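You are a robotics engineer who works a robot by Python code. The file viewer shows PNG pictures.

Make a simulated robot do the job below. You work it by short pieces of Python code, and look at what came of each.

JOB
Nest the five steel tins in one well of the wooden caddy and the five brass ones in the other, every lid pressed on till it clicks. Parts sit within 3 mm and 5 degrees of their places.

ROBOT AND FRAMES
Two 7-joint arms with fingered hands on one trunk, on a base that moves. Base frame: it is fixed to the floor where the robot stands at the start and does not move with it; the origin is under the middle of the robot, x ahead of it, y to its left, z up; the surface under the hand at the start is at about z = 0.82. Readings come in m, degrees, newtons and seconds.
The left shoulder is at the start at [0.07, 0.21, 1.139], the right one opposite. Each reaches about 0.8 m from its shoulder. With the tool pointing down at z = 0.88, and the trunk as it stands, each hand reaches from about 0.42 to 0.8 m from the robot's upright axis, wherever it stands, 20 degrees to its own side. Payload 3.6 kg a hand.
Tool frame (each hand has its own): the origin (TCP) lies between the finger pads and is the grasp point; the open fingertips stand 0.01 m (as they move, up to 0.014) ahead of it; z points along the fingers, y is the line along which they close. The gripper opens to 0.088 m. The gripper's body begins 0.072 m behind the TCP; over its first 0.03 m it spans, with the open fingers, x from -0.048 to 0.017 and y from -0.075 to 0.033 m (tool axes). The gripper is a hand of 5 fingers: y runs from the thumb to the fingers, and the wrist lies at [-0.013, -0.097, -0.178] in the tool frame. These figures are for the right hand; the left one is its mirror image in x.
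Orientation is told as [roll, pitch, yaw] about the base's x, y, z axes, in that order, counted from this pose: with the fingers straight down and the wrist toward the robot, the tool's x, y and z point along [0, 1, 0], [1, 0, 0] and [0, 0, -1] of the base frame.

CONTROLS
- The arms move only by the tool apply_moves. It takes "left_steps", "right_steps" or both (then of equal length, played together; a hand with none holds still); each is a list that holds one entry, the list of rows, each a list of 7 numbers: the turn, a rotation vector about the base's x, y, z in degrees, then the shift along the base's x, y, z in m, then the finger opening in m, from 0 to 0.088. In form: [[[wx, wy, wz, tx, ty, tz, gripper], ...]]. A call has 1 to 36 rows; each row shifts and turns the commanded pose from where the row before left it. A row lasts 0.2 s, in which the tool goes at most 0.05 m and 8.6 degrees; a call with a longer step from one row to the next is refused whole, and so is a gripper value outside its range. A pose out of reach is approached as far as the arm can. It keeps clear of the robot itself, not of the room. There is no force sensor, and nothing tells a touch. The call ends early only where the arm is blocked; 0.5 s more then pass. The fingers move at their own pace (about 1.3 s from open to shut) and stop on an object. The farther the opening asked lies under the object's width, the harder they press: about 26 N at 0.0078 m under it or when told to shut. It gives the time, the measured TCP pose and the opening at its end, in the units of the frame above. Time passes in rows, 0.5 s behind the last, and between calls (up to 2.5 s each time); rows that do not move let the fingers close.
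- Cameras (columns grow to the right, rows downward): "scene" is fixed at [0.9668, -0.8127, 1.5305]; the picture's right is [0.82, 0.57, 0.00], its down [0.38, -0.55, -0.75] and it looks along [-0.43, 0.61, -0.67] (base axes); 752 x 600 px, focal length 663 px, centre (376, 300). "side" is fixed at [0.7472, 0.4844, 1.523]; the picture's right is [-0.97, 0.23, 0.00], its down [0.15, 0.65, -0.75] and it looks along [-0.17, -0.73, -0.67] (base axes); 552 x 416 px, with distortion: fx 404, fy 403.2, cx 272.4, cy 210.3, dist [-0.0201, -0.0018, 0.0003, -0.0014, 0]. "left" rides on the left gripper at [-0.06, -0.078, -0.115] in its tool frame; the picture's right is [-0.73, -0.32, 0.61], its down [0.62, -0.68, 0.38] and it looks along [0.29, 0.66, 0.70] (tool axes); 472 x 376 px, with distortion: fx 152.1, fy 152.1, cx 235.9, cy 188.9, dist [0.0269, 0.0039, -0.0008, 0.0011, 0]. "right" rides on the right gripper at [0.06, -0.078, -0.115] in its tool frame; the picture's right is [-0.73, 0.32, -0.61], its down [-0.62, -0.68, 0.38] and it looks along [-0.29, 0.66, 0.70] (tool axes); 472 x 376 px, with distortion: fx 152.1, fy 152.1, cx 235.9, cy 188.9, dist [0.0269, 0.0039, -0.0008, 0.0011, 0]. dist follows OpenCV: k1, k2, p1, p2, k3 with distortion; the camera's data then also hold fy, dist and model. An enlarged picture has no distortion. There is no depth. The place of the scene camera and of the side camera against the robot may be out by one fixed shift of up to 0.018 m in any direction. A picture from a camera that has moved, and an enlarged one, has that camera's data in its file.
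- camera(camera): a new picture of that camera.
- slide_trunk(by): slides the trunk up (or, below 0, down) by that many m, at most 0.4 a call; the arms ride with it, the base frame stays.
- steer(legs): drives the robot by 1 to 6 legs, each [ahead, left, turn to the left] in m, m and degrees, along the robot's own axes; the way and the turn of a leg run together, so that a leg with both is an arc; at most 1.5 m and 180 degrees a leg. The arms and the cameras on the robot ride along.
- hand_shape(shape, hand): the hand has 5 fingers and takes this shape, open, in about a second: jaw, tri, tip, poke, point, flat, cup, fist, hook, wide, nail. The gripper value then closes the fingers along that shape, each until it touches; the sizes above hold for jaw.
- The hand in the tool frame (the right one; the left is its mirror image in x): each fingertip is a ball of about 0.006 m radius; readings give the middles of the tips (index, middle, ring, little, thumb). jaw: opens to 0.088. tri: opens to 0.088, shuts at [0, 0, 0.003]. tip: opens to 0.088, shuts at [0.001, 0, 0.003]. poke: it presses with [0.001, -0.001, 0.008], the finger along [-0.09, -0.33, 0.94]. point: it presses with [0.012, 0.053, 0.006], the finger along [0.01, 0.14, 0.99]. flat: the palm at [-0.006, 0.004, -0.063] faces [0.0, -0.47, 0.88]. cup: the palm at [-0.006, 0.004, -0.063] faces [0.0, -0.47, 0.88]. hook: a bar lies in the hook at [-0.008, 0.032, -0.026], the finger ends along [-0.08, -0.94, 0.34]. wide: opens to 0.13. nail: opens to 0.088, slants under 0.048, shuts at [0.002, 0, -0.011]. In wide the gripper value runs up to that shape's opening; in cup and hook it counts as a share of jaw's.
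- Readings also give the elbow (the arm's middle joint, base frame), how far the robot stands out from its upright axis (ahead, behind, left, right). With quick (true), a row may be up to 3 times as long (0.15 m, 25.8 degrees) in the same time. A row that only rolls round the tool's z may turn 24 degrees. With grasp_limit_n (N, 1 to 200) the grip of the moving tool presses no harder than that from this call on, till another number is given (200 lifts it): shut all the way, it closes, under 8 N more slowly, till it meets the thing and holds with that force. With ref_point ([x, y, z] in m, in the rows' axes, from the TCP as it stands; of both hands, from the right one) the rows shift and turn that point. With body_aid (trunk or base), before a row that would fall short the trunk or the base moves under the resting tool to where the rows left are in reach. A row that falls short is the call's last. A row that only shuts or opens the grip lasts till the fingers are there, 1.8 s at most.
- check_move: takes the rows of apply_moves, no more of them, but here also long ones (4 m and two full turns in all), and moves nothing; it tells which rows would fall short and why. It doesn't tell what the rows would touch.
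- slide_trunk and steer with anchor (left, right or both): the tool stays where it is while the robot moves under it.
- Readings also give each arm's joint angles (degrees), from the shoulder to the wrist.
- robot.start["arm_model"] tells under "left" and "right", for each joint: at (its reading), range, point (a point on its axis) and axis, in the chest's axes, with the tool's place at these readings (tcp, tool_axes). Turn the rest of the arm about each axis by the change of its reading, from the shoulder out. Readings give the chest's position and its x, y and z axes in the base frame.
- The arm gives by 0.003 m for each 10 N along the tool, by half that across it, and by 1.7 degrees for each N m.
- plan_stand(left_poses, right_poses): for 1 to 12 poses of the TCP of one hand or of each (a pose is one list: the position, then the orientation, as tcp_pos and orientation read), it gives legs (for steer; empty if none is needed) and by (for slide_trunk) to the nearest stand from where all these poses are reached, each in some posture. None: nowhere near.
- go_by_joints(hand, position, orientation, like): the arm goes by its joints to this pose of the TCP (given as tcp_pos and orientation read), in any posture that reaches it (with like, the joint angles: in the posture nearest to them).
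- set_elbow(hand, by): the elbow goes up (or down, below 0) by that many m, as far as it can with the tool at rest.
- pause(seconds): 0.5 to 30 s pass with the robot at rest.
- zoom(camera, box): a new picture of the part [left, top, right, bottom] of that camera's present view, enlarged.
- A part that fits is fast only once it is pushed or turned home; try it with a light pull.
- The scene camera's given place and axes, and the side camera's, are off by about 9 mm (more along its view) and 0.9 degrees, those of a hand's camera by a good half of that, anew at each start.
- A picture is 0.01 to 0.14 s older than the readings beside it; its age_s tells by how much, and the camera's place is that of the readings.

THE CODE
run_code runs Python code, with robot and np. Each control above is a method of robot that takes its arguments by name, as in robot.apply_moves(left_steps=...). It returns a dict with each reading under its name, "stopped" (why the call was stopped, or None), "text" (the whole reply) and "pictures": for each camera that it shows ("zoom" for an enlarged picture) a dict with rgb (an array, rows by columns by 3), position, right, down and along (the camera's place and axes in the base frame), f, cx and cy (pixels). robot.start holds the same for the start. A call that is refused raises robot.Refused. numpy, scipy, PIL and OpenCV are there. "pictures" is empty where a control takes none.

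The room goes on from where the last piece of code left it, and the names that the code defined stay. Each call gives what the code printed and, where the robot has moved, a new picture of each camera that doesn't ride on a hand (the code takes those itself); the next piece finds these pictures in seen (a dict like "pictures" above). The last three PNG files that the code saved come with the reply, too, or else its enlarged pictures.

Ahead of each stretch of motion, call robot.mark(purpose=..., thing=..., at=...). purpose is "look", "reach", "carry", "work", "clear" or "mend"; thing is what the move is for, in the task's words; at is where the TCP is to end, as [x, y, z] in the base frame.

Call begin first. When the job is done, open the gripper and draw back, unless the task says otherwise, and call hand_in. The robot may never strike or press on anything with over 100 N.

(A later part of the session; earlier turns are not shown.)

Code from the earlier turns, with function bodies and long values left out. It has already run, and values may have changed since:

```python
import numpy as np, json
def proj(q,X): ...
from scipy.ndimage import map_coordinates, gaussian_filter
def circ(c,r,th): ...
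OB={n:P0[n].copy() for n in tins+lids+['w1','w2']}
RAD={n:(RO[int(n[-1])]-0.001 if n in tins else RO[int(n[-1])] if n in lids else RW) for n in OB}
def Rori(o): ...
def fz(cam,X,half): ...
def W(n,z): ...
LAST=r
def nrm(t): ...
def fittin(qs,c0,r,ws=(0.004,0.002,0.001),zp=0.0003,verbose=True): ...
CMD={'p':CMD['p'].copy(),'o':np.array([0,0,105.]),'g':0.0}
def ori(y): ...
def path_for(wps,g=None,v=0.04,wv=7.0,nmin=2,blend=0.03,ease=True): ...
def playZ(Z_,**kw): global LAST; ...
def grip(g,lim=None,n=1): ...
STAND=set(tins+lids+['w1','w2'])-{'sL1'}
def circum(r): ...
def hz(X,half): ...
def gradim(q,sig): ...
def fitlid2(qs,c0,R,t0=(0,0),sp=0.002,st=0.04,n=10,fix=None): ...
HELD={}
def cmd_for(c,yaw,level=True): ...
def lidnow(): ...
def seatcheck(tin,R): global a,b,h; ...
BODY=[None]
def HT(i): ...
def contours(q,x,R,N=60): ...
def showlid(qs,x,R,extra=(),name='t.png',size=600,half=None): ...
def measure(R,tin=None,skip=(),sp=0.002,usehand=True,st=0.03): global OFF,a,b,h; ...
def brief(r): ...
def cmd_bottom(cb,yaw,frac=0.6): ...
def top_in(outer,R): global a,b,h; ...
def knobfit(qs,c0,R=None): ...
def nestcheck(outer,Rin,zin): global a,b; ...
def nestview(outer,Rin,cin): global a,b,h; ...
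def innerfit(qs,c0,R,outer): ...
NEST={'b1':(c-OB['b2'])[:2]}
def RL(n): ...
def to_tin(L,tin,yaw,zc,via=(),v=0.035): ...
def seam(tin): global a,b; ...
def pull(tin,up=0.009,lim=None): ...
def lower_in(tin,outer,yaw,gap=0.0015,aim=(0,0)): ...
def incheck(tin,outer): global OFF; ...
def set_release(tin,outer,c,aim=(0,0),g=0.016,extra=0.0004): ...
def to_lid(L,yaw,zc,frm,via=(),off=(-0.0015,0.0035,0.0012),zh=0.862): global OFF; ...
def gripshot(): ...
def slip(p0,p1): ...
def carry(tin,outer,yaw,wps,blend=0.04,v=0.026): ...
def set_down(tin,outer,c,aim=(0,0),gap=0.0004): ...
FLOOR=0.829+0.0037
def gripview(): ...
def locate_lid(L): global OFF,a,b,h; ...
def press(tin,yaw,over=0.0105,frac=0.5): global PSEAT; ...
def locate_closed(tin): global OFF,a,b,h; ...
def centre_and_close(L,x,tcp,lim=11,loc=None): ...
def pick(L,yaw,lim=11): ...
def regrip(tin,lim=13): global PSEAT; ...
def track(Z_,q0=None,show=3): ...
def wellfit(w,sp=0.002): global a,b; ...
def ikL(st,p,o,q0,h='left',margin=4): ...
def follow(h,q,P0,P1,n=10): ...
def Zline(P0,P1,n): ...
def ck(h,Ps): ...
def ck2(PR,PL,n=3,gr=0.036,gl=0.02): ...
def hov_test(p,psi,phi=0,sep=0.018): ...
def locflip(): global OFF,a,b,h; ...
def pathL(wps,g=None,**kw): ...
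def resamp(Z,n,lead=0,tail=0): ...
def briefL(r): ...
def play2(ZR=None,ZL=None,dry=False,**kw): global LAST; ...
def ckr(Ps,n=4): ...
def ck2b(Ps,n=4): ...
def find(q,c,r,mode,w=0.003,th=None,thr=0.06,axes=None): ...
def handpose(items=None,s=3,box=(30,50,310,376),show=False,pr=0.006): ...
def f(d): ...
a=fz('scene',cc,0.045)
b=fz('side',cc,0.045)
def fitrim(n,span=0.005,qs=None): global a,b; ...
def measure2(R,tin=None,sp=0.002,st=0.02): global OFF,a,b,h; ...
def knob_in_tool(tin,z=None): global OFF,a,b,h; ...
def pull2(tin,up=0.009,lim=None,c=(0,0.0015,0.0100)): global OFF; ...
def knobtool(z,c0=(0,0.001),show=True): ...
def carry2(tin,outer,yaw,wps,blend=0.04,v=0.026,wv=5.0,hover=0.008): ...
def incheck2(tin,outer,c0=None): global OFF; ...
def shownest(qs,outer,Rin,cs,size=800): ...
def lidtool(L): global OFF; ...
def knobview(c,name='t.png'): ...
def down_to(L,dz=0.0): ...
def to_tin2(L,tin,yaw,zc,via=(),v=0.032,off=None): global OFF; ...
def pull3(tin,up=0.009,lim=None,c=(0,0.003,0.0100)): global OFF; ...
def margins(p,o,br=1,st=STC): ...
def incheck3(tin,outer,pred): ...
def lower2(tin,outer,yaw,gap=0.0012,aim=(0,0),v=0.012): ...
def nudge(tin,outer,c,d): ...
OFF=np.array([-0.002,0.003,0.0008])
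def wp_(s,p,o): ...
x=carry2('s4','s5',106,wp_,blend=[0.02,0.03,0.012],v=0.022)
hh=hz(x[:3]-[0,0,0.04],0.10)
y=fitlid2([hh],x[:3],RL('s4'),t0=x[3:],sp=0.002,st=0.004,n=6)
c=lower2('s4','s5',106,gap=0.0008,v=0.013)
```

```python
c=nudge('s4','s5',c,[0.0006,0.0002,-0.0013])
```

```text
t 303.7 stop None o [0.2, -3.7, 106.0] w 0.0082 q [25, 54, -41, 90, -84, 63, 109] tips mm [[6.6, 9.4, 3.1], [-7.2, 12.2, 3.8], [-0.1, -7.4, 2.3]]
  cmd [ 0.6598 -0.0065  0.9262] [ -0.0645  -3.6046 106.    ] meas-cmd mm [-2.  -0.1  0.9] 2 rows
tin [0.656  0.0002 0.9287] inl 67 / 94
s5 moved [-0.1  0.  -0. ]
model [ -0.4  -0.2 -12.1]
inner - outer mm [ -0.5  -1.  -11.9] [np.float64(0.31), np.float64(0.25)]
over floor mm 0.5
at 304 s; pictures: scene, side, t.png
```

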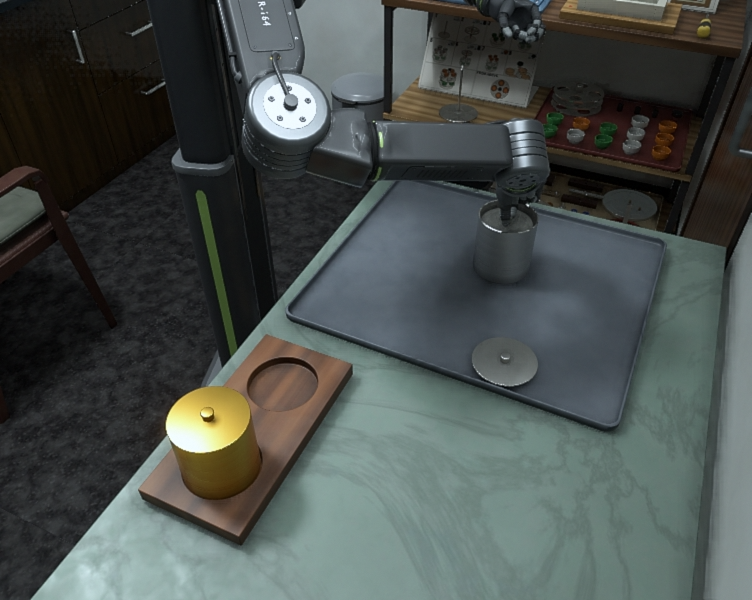

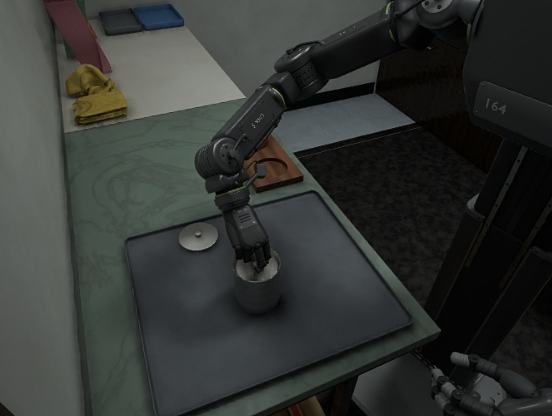

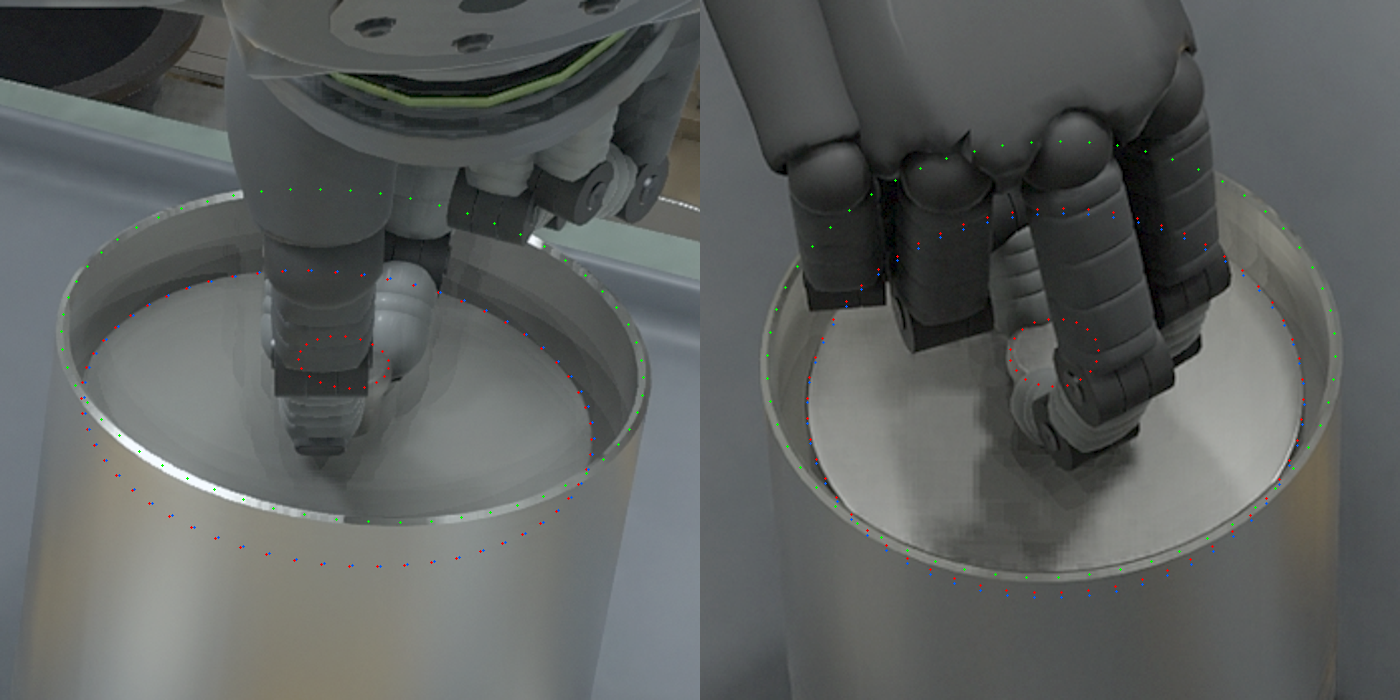

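```python
grip(0.016)
for y in (40,55,70,85,100,115):
    print(y,'sL5',margins(W('sL5',0.845),ori(y)),'s5',margins(W('s5',0.94),ori(y)),'body',margins(W('s5',0.916),[0,0,y]),'w1',margins(W('w1',0.925),[0,0,y]),'w1 up',margins(W('w1',0.98),[0,0,y]))
t=fitrim('s5',0.002); c0=np.r_[t[:2],FLOOR+HT(4)]; c=innerfit([a,b],c0,RL('s4'),'s5'); shownest([a,b],'s5',RL('s4'),[c,c0],size=600)
```

```text
t 305.4 stop None o [0.1, -3.7, 106.0] w 0.015 q [25, 54, -41, 90, -84, 63, 109] tips mm [[7.6, 14.5, 3.3], [-6.1, 14.2, 3.9], [0.4, -14.6, 1.9]]
  cmd [ 0.6598 -0.0065  0.9262] [ -0.0645  -3.6046 106.    ] meas-cmd mm [-1.7 -0.3  1.2] 1 rows
40 sL5 (51, [48, 69, -96, 72, -24, 7, 106]) s5 (14, [2, 47, -22, 116, -150, 57, -158]) body (14, [6, 49, -30, 111, -150, 54, -154]) w1 (41, [4, 106, -91, 96, 60, 37, 18]) w1 up (31, [5, 116, -90, 103, 56, 38, 23])
55 sL5 (43, [51, 66, -99, 63, -13, 23, 84]) s5 (23, [44, 68, -77, 112, -138, 32, -149]) body (24, [53, 66, -90, 108, -140, 30, -145]) w1 (42, [26, 105, -104, 90, 30, 38, 31]) w1 up (33, [10, 114, -91, 97, 35, 42, 30])
70 sL5 (32, [57, 61, -110, 52, -5, 39, 70]) s5 (20, [3, 42, -12, 106, -120, 61, 152]) body (20, [4, 41, -15, 103, -123, 61, 152]) w1 (36, [35, 103, -107, 85, 10, 45, 37]) w1 up (35, [24, 112, -95, 92, 10, 46, 39])
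85 sL5 (16, [63, 51, -130, 36, 10, 56, 56]) s5 (37, [70, 66, -105, 100, -74, 24, 135]) body (34, [66, 63, -104, 97, -79, 25, 138]) w1 (29, [28, 101, -99, 80, 0, 52, 34]) w1 up (27, [19, 110, -89, 87, 1, 54, 36])
100 sL5 None s5 (43, [64, 63, -95, 93, -63, 38, 111]) body (43, [68, 60, -104, 91, -62, 35, 111]) w1 (23, [-18, 100, -60, 77, 2, 58, 23]) w1 up (21, [3, 108, -75, 84, -3, 60, 28])
115 sL5 None s5 (34, [72, 59, -105, 86, -51, 47, 92]) body (35, [74, 55, -112, 84, -49, 43, 91]) w1 (19, [-30, 100, -45, 75, -8, 62, 19]) w1 up (18, [-21, 110, -57, 82, -1, 63, 16])
tin [0.656  0.0002 0.9287] inl 66 / 95
s5 moved [ 0. -0. -0.]
inner - outer mm [ -0.1  -1.5 -12.7] [np.float64(0.3), np.float64(0.24)]
at 305 s; pictures: scene, side, t.png
```

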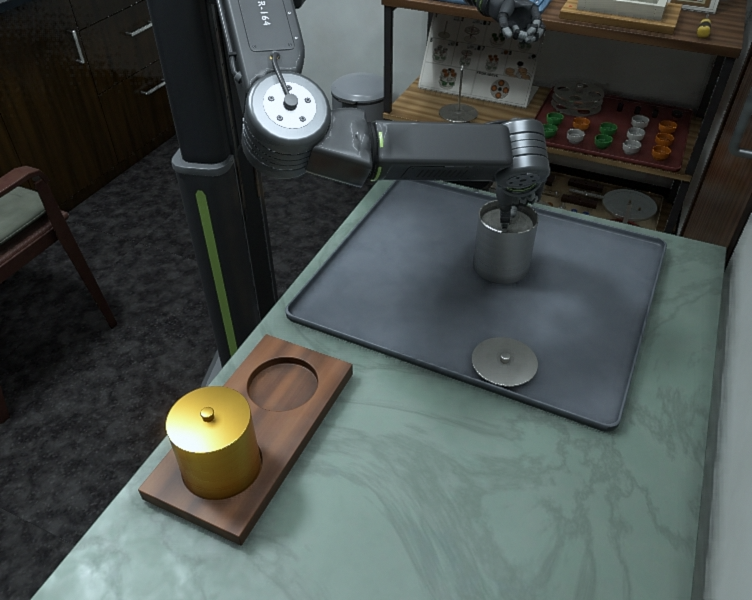

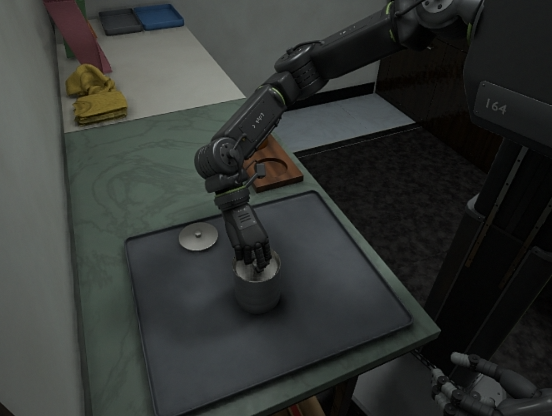

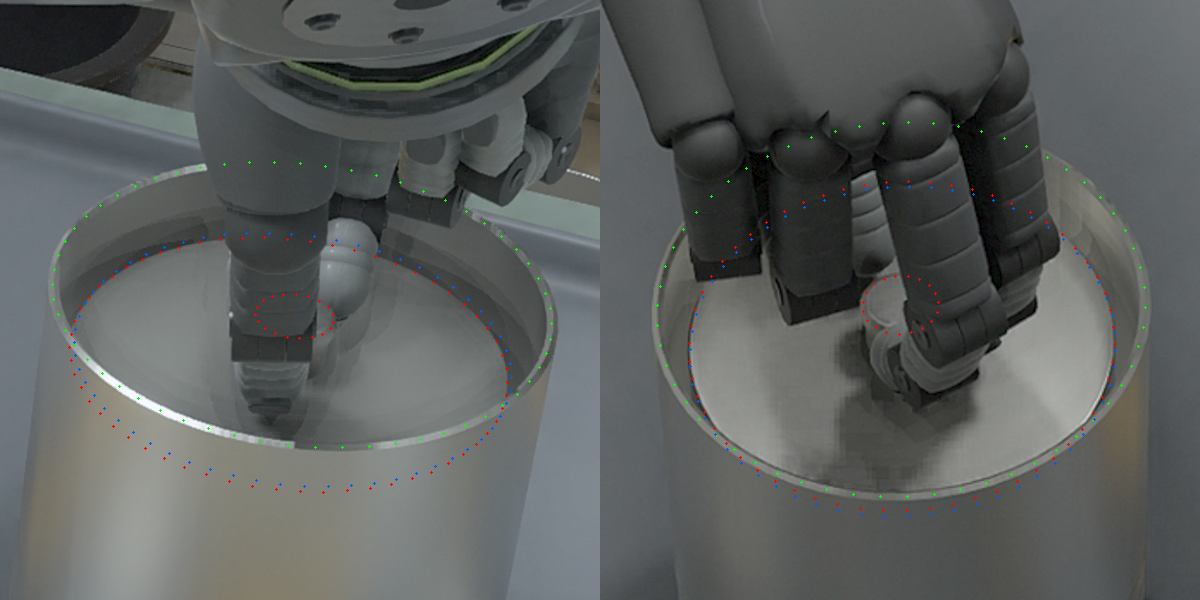

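```python
OFF=np.array([-0.0028,0.0033,0.001]); tcp,Rt,qh=handpose({'s5'},pr=0.001); OFF=tcp-CMD['p']
h=hz(OB['s5'],0.075); a=fz('scene',OB['s5'],0.052); b=fz('side',OB['s5'],0.052)
def fit_xy(q,c0,R,outer):
    def sc(c,sig_m):
        ppm=q['f']/np.linalg.norm(c-q['C']); gx,gy=gradim(q,max(0.7,round(sig_m*ppm*2)/2)); X=circ(c,R,np.linspace(0,2*np.pi,180))
        d=q['C']-X; Y=X+d*((OB[outer][2]-c[2])/d[:,2])[:,None]; vis=np.linalg.norm(Y[:,:2]-OB[outer][:2],axis=1)<RAD[outer]-0.003
        uv=proj(q,X); t=np.gradient(uv,axis=0); t/=np.linalg.norm(t,axis=1,keepdims=True)
        ax_=map_coordinates(gx[...,1],[uv[:,1]-.5,uv[:,0]-.5],order=1); ay_=map_coordinates(gy[...,1],[uv[:,1]-.5,uv[:,0]-.5],order=1)
        return (vis*np.tanh(np.maximum(abs(ax_*t[:,1]-ay_*t[:,0])-1.5*abs(ax_*t[:,0]+ay_*t[:,1]),0)/0.3)).mean()
    g=np.arange(-0.0026,0.0027,0.0002); s,dx,dy=max((sc(c0+[dx,dy,0],0.00025),dx,dy) for dx in g for dy in g); return c0+[dx,dy,0],s
c0=np.r_[OB['s5'][:2],0.9165]; cs=[]
for q,nm in ((a,'scene'),(b,'side'),(h,'hand')):
    t=fittin([q],OB['s5'],RAD['s5'],ws=(0.0012,0.0008),zp=1e-6,verbose=False); c_,s=fit_xy(q,c0,RL('s4')-0.0001,'s5'); cs.append(c_); print(nm,'outer',np.round((t-OB['s5'])*1000,1)[:2],'inner-outer',np.round((c_-t)*1000,1)[:2],round(s,2))
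shownest([a,h],'s5',RL('s4'),[np.mean(cs,0),c0],size=800)
```

```text
fit [-0.01   -0.0347  0.0073] [-0.5867  0.0571 -0.724 ] n 66 med 0.28113425118606633
true tcp [ 0.6567 -0.0039  0.9273] -cmd mm [-3.1  2.5  1.2] -reading [-1.4  2.9 -0.1] rot vs cmd [0.08 0.17 0.01]
scene outer [-0.1 -0.1] inner-outer [ 0.3 -1.9] 0.29
side outer [0.1 0.1] inner-outer [-0.1 -1.3] 0.21
hand outer [-0.  0.] inner-outer [ 0.8 -1.4] 0.16
at 305 s; pictures: t.png
```

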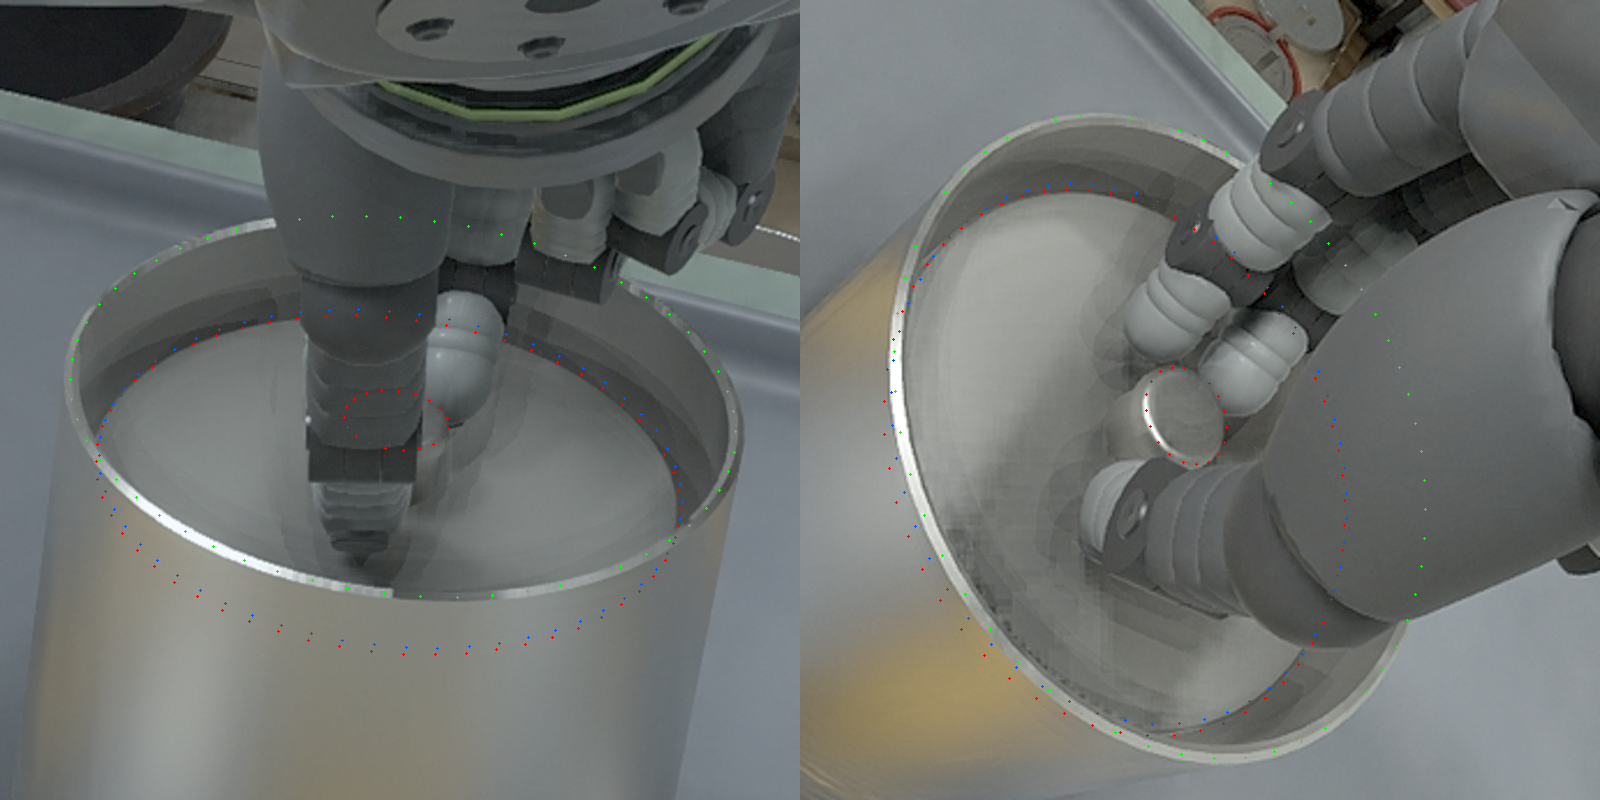

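```python
robot.mark(purpose='mend',thing='centre the fourth steel tin in the largest',at=[float(v) for v in W('s5',0.927)])
grip(0.0,lim=13); cc=circum(LAST); print(cc); assert abs(cc[0][0])<2.8
c=np.r_[OB['s5'][:2]+[0.0003,-0.0015],0.9165]; r0=np.array(LAST['right_tcp_pos'])
playZ(path_for([(CMD['p']+[0,0.0002,0.0018],CMD['o']),(CMD['p']+[-0.0003,0.0017,0.0018],CMD['o'])],v=0.002,blend=0.001))
c=incheck3('s4','s5',c+np.array(LAST['right_tcp_pos'])-r0-[0,0,0.0005])
```

```text
t 306.6 stop None o [0.1, -3.7, 106.0] w 0.007 q [25, 54, -41, 90, -84, 63, 109] tips mm [[6.7, 7.9, 4.3], [-8.3, 10.8, 2.5], [0.1, -10.0, 1.7]]
  cmd [ 0.6598 -0.0065  0.9262] [ -0.0645  -3.6046 106.    ] meas-cmd mm [-2.  -0.2  1.2] 1 rows
(array([-2.4,  1.1]), np.float64(11.4))
t 307.7 stop None o [0.2, -3.7, 106.0] w 0.0065 q [25, 54, -41, 90, -84, 63, 110] tips mm [[6.6, 6.5, 3.4], [-7.7, 11.8, 5.0], [0.1, -10.0, 1.7]]
  cmd [ 0.6595 -0.0048  0.928 ] [ -0.0645  -3.6046 106.    ] meas-cmd mm [-2.9 -2.7  0. ] 4 rows
tin [ 0.6562 -0.0002  0.9287] inl 63 / 95
s5 moved [ 0.3 -0.4 -0. ]
model [ -1.2  -1.9 -12.1]
inner - outer mm [  0.7  -1.5 -12.9] [np.float64(0.3), np.float64(0.25)]
over floor mm -0.5
at 308 s; pictures: scene, side, t.png
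```

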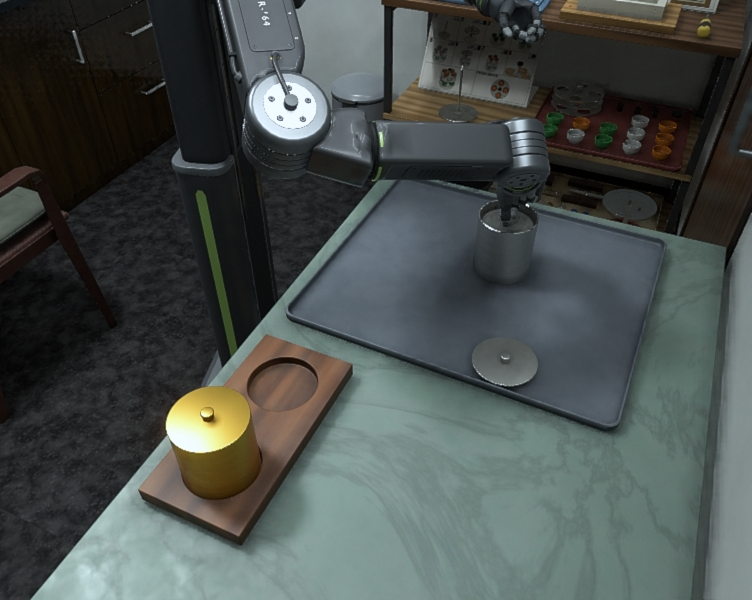

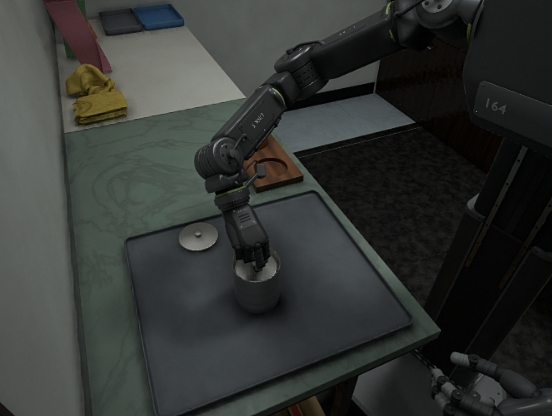

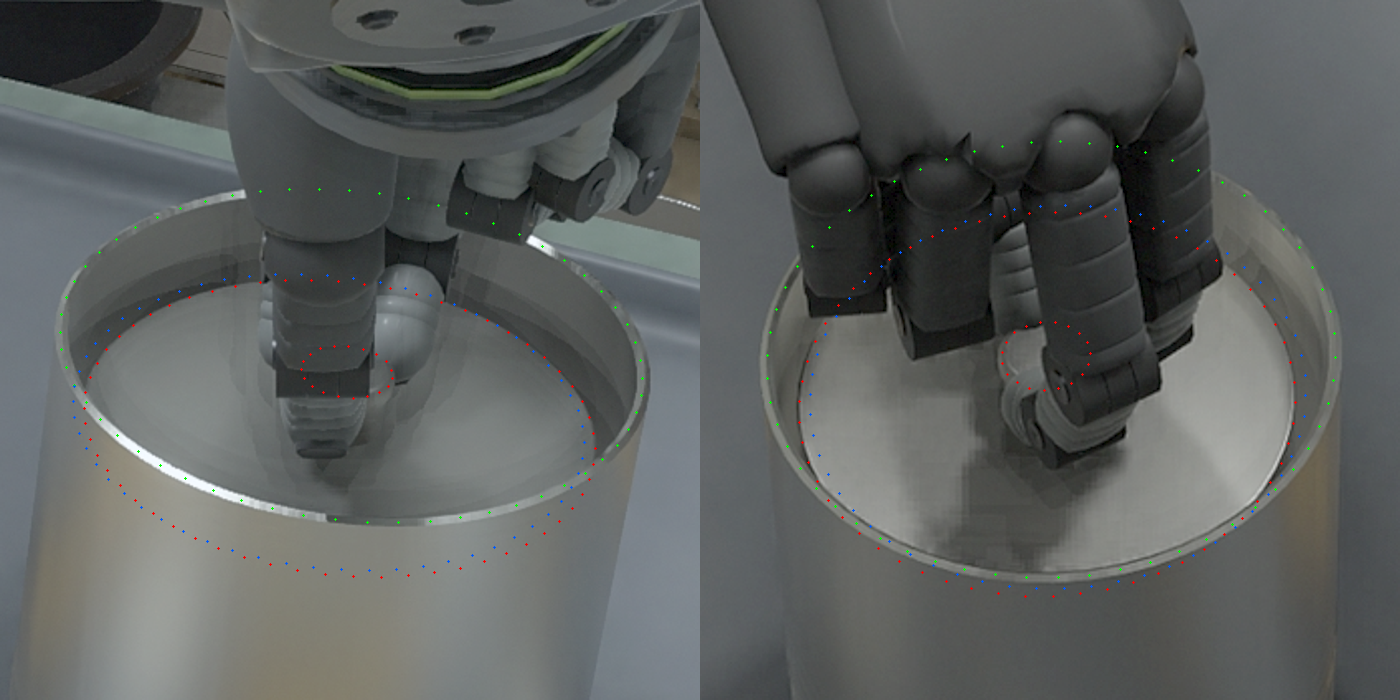

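```python
r0=np.array(LAST['right_tcp_pos'])
playZ(path_for([(CMD['p']+[-0.0002,0.0001,0.002],CMD['o']),(CMD['p']+[-0.0007,0.0004,0.002],CMD['o'])],v=0.002,blend=0.001)); print(circum(LAST))
c=incheck3('s4','s5',c+np.array(LAST['right_tcp_pos'])-r0-[0,0,0.0003])
```

```text
t 309.1 stop None o [0.2, -3.7, 106.0] w 0.0059 q [26, 54, -41, 90, -84, 63, 110] tips mm [[6.6, 6.5, 3.4], [-7.7, 11.8, 5.0], [0.1, -10.0, 1.7]]
  cmd [ 0.6588 -0.0044  0.93  ] [ -0.0645  -3.6046 106.    ] meas-cmd mm [-2.  -0.1 -0.4] 3 rows
(array([-3.6,  1. ]), np.float64(11.6))
tin [ 0.6563 -0.0001  0.9287] inl 64 / 93
s5 moved [ 0.1  0.  -0. ]
model [  0.8   1.4 -11.6]
inner - outer mm [ -0.   -0.2 -11.1] [np.float64(0.29), np.float64(0.27)]
over floor mm 1.2
at 309 s; pictures: scene, side, t.png
```

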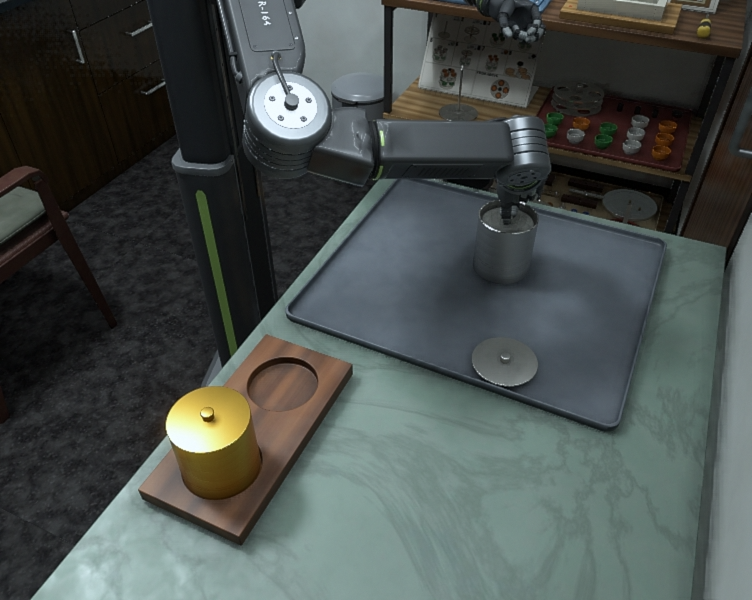

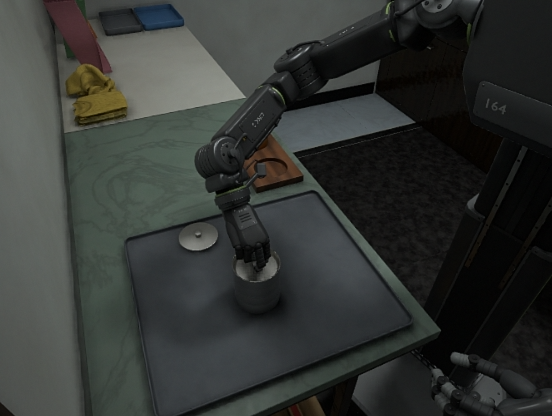

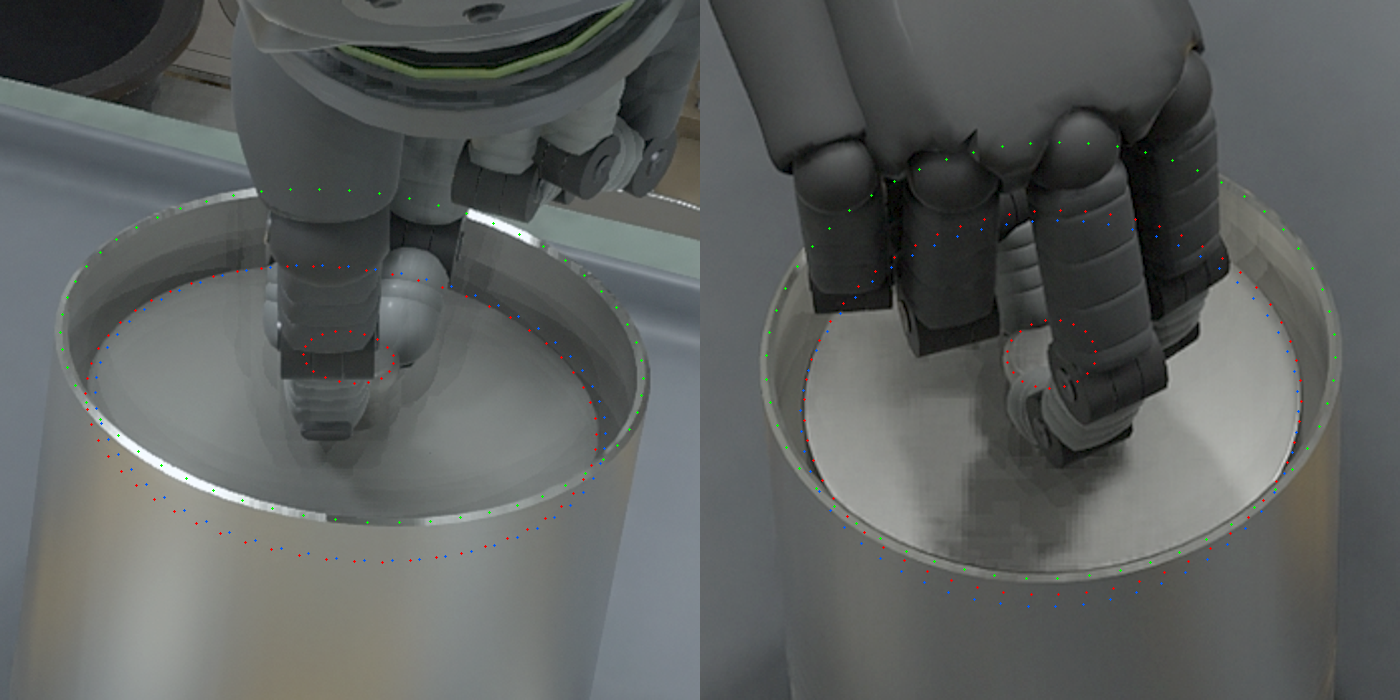

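```python
grip(0.016)
t=fitrim('s5',0.002); tcp,Rt,qh=handpose({'s5'},pr=0.001); OFF=tcp-CMD['p']; h=hz(OB['s5'],0.075)
c0=np.r_[OB['s5'][:2],0.9165]; cs=[]
for q,nm in ((a,'scene'),(b,'side'),(h,'hand')):
    t=fittin([q],OB['s5'],RAD['s5'],ws=(0.0012,0.0008),zp=1e-6,verbose=False); c_,s=fit_xy(q,c0,RL('s4')-0.0001,'s5'); cs.append(c_); print(nm,'outer',np.round((t-OB['s5'])*1000,1)[:2],'inner-outer',np.round((c_-t)*1000,1)[:2],round(s,2))
shownest([a,b,h],'s5',RL('s4'),[np.mean(cs,0),c0],size=560)
P0=np.r_[CMD['p'],CMD['o']]
for y1 in (60,70):
    Ps=[P0,P0+[0,0,0.03,0,0,0],np.r_[W('sL5',0.95),ori(y1)],np.r_[W('sL5',0.842),ori(y1)],np.r_[W('sL5',0.96),ori(y1)],np.r_[W('s5',0.97),ori(90)],np.r_[W('s5',0.91),ori(90)],np.r_[W('s5',0.95),ori(90)],np.r_[W('w1',0.96),ori(85)],np.r_[W('w1',0.91),ori(85)]]
    print(y1,ckr(Ps,3)[:400])
```

```text
t 311.2 stop None o [0.1, -3.7, 105.9] w 0.0171 q [26, 54, -41, 90, -84, 63, 110] tips mm [[6.9, 13.4, 3.7], [-6.0, 13.7, 2.5], [0.4, -14.5, 1.4]]
  cmd [ 0.6588 -0.0044  0.93  ] [ -0.0645  -3.6046 106.    ] meas-cmd mm [-1.9 -1.4  1.1] 1 rows
tin [ 0.6563 -0.0002  0.9287] inl 59 / 86
s5 moved [-0.  -0.1 -0. ]
fit [ 0.0033 -0.0053  0.0066] [ 0.3113 -0.0611  0.7175] n 63 med 0.30643233260003194
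true tcp [ 0.6559 -0.0011  0.9309] -cmd mm [-2.9  3.2  0.9] -reading [-1.   4.7 -0.2] rot vs cmd [ 0.05  0.18 -0.09]
scene outer [-0.1 -0. ] inner-outer [ 0.5 -0.2] 0.26
side outer [0.2 0.1] inner-outer [-0.   0.7] 0.17
hand outer [-0. -0.] inner-outer [ 0.8 -0.4] 0.21
60 every row is in reach
70 every row is in reach
at 311 s; pictures: scene, side, t.png
```

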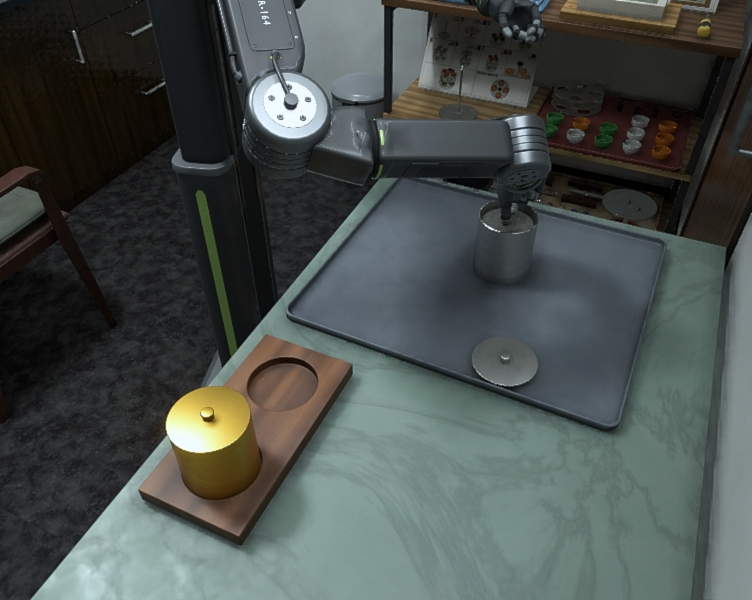

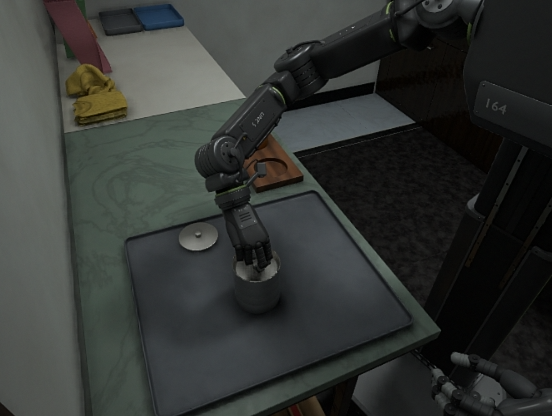

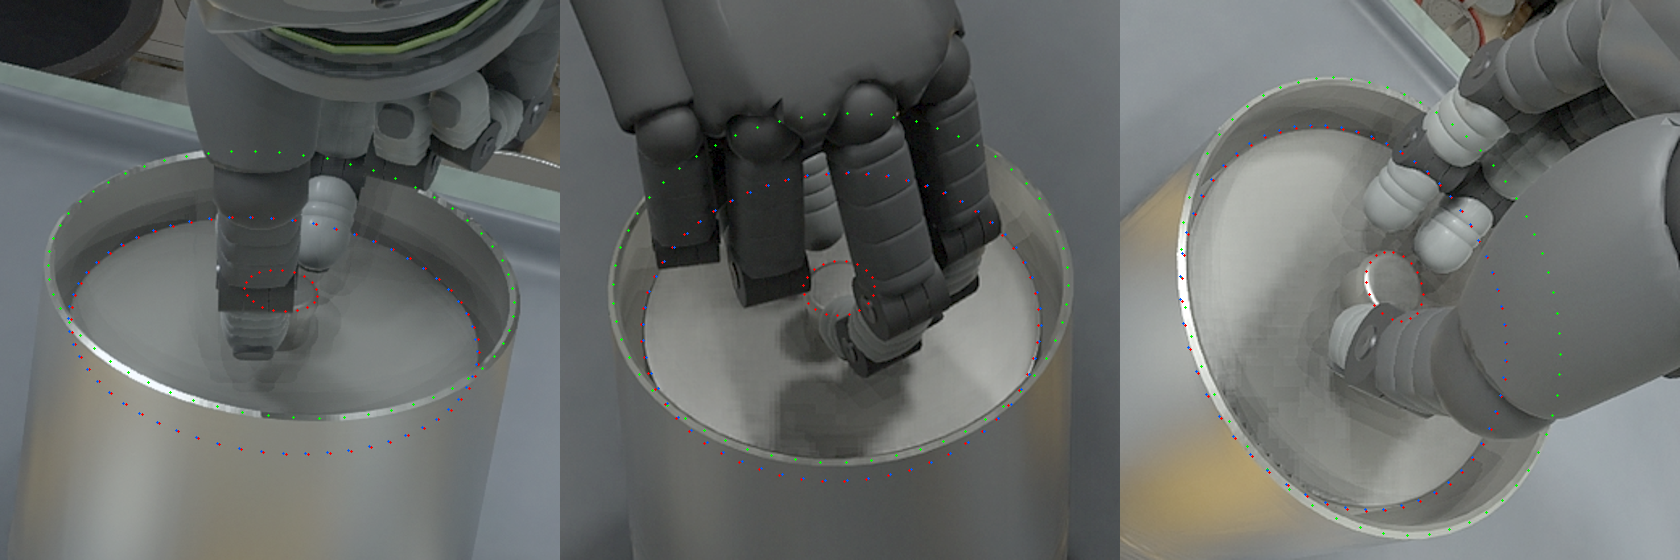

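```python
to_lid('sL5',65,0.958,'s5',off=(-0.0025,0.0025,0.002))
keep=OB['s5'].copy(); c=nestcheck('s5',RL('s4'),FLOOR+HT(4)); NEST['s4']=(c-OB['s5'])[:2]
```

```text
clear (1, None, None) 
t 313.9 stop None o [0.1, -2.7, 65.0] w 0.0239 q [14, 59, -31, 62, -68, 46, 103] tips mm [[6.9, 17.7, 2.3], [-7.2, 18.0, 3.1], [0.6, -17.6, 2.0]]
  cmd [ 0.7585 -0.196   0.8599] [ 0.  -2.8 65. ] meas-cmd mm [-4.  -1.5  1.3] 11 rows
fit [0.024  0.0165 0.0136] [-2.0574  0.1561 -3.9018] n 35 med 0.24964944497442412
true tcp [ 0.7523 -0.1956  0.8631] -cmd mm [-6.2  0.4  3.2] -reading [-2.2  1.9  1.9] rot vs cmd [-0.08  0.14  0.01]
tin [ 0.6562 -0.0001  0.9287] inl 107 / 147
outer moved [-0.1  0.1 -0. ]
inner - outer mm [  0.2   0.4 -12.4] z 0.9162909917847886 score 3.46
at 314 s; pictures: scene, side, t.png
```

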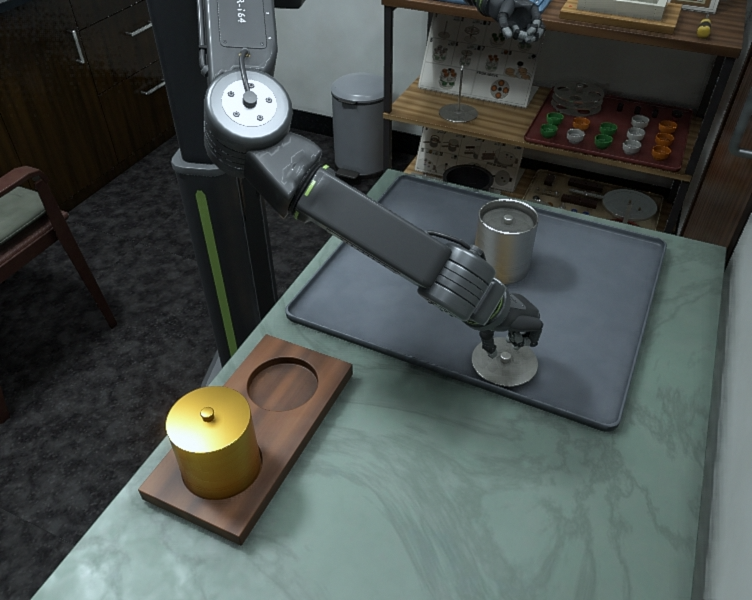

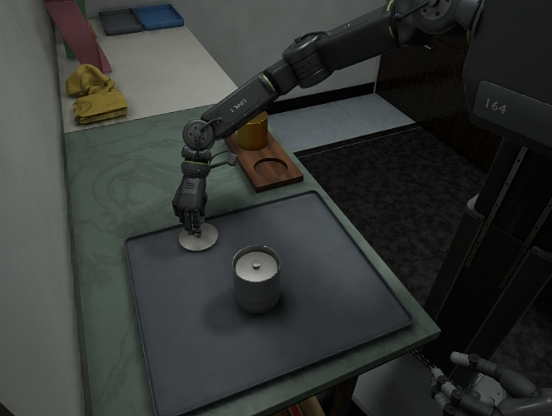

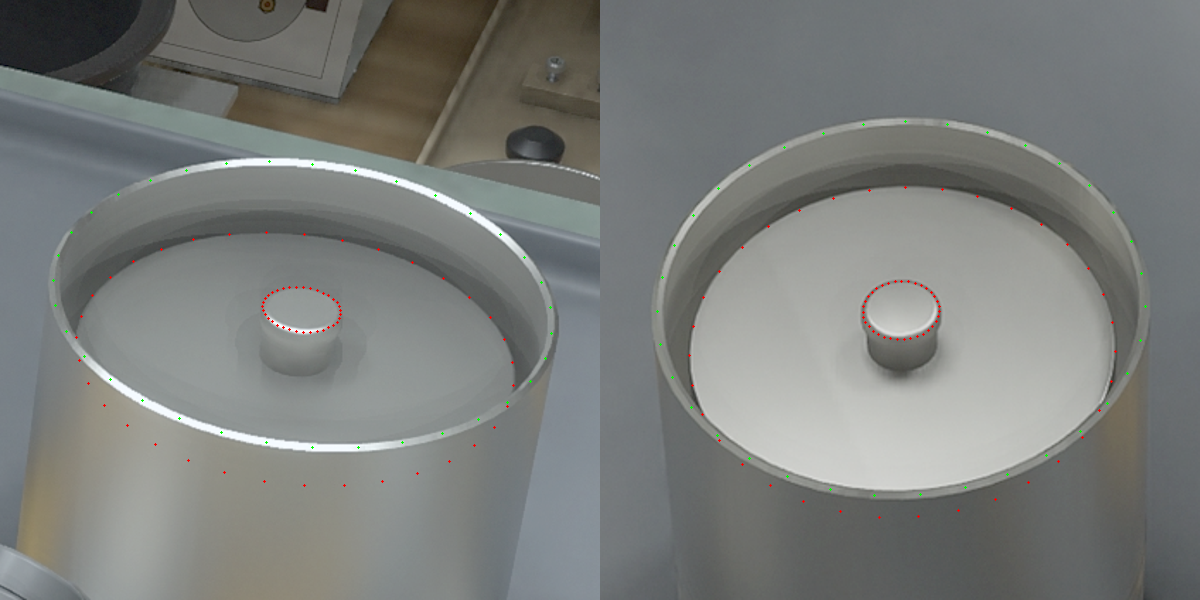

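```python
OFF=np.array([-0.0047,0.0014,0.0026]); e=down_to('sL5')
```

```text
clear (np.float64(0.1379), 's5', array([ 0.7585, -0.196 ,  0.8599])) 
t 315.5 stop None o [0.1, -2.7, 65.0] w 0.0199 q [16, 56, -31, 57, -69, 47, 100] tips mm [[6.8, 15.7, 2.4], [-7.2, 16.2, 3.5], [-0.4, -16.1, 2.0]]
  cmd [ 0.7605 -0.1954  0.8438] [ 0.  -2.8 65. ] meas-cmd mm [-2.  -0.4  1.6] 5 rows
fit [ 0.0205 -0.0061  0.0256] [ 0.2483 -0.6279 -0.3362] n 29 med 0.20929004168925827
true tcp [ 0.7557 -0.1937  0.8471] -cmd mm [-4.8  1.7  3.2] -reading [-2.8  2.1  1.7] rot vs cmd [-0.08  0.12  0.01]
lid in tool [ 0.1  1.6 12. ] err [-0.3 -0.2  0.6]
at 316 s; pictures: scene, side, t.png
```

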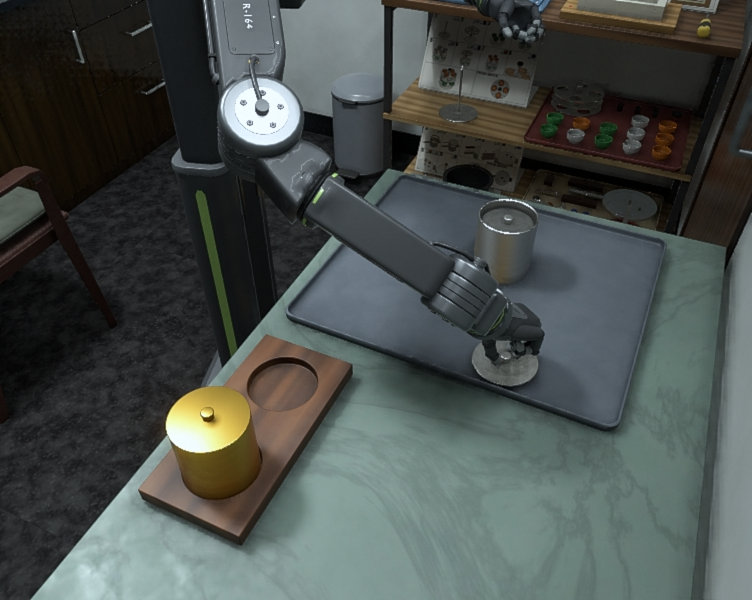

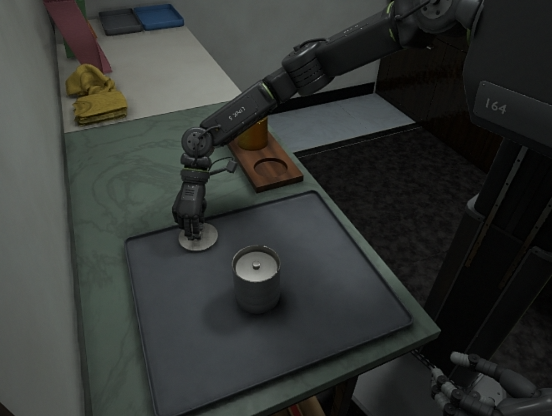

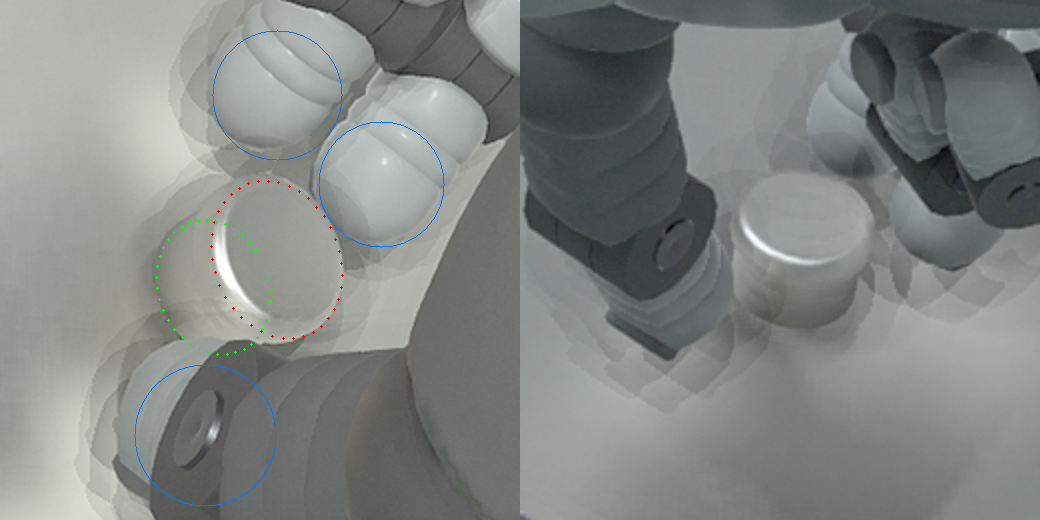

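```python
playZ(path_for([(CMD['p']+[0.0002,0,-0.001],CMD['o'])],v=0.003)); e=lidtool('sL5'); knobview(e)
if -0.0007<e[0]<0.0016 and e[2]<0.0118 and abs(e[1]-0.0018)<0.002:
    grip(0.0,lim=11); print(circum(LAST)); knobview(e,'t2.png')
```

```text
t 316.5 stop None o [0.1, -2.7, 65.0] w 0.0208 q [17, 56, -31, 56, -69, 48, 100] tips mm [[6.8, 15.7, 2.4], [-7.2, 16.2, 3.5], [-0.4, -16.1, 2.0]]
  cmd [ 0.7607 -0.1954  0.8428] [ 0.  -2.8 65. ] meas-cmd mm [-2.9 -1.1  1.9] 2 rows
fit [ 0.0236 -0.0156  0.0307] [0.0264 0.3291 0.6204] n 31 med 0.22823439060325318
true tcp [ 0.7564 -0.1938  0.8455] -cmd mm [-4.3  1.7  2.7] -reading [-1.4  2.7  0.8] rot vs cmd [-0.08  0.1   0.  ]
lid in tool [ 0.8  1.4 10.5] err [ 0.4 -0.4 -0.9]
t 317.6 stop None o [0.1, -2.7, 65.0] w 0.0088 q [17, 56, -31, 56, -69, 47, 100] tips mm [[8.0, 8.6, 2.6], [-8.2, 8.7, 3.9], [-0.1, -11.1, 2.2]]
  cmd [ 0.7607 -0.1954  0.8428] [ 0.  -2.8 65. ] meas-cmd mm [-3.1 -1.   1.8] 1 rows
(array([-0.2,  0.4]), np.float64(11.5))
at 318 s; pictures: scene, side, t.png, t2.png
```

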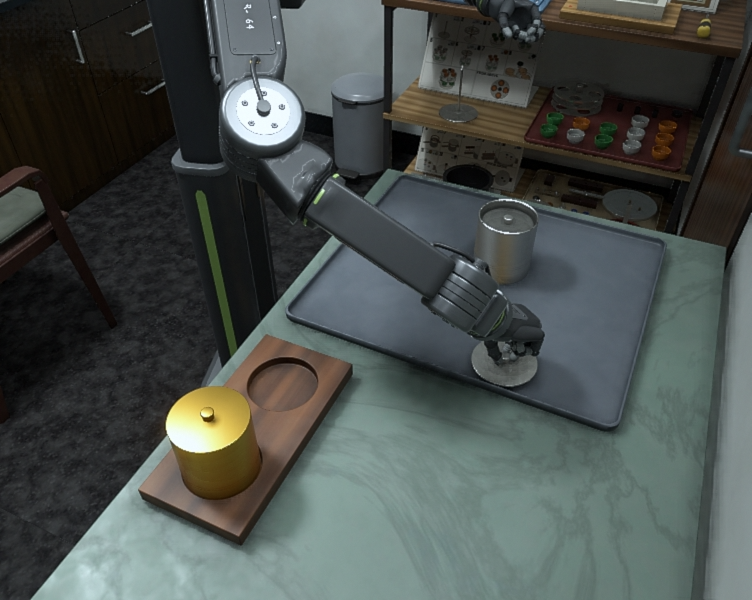

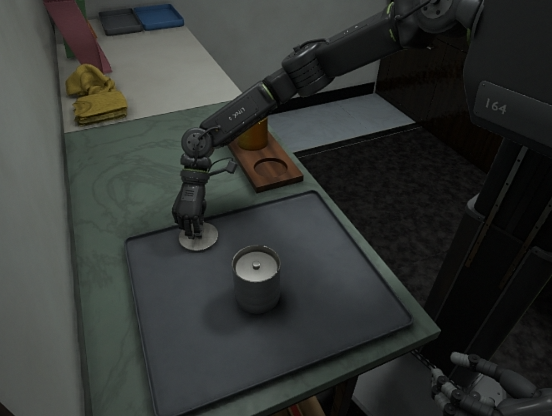

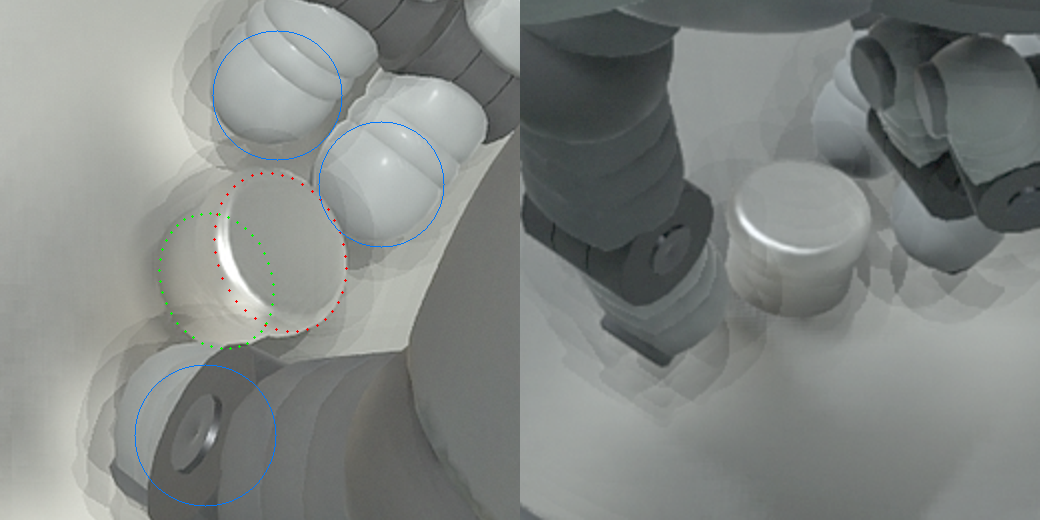

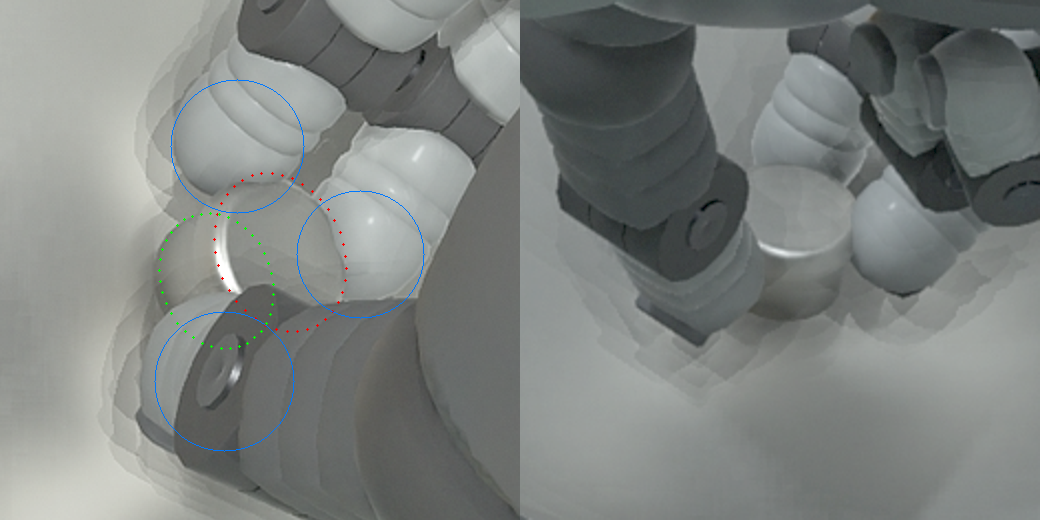

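```python
STAND.discard('sL5'); BODY[0]=None; HELD['c']=np.array([0.0005,0.001,0.0105]); HELD['n']=Rori(CMD['o']).T@np.array([0,0,1.])
x=to_tin2('sL5','s5',90,0.968,v=0.030,off=(-0.0028,0.0028,0.001))
```

```text
clear (1, None, None) (1, None, None)
t 321.0 stop None o [0.0, -2.8, 90.1] w 0.0073 q [23, 61, -41, 101, -91, 51, 133] tips mm [[7.4, 9.1, 2.9], [-8.2, 8.7, 3.9], [0.2, -10.3, 2.4]]
  cmd [ 0.6595 -0.0044  0.9512] [ 0.  -2.8 90. ] meas-cmd mm [-4.9 -0.5  1.3] 14 rows
(array([-0.2,  0.9]), np.float64(11.2))
lid [ 0.6537 -0.0021  0.9426] tilt deg [0.2 0.1] scores [np.float64(0.55), np.float64(0.63)] runner-up d mm [np.float64(0.0), np.float64(0.0), np.float64(0.8)]
OFF [-5.3  0.8  1.9]
top - tin mm [-2.5 -2.  13.9] bottom - tin [-2.5 -2.   5.9]
at 321 s; pictures: scene, side, t.png
```

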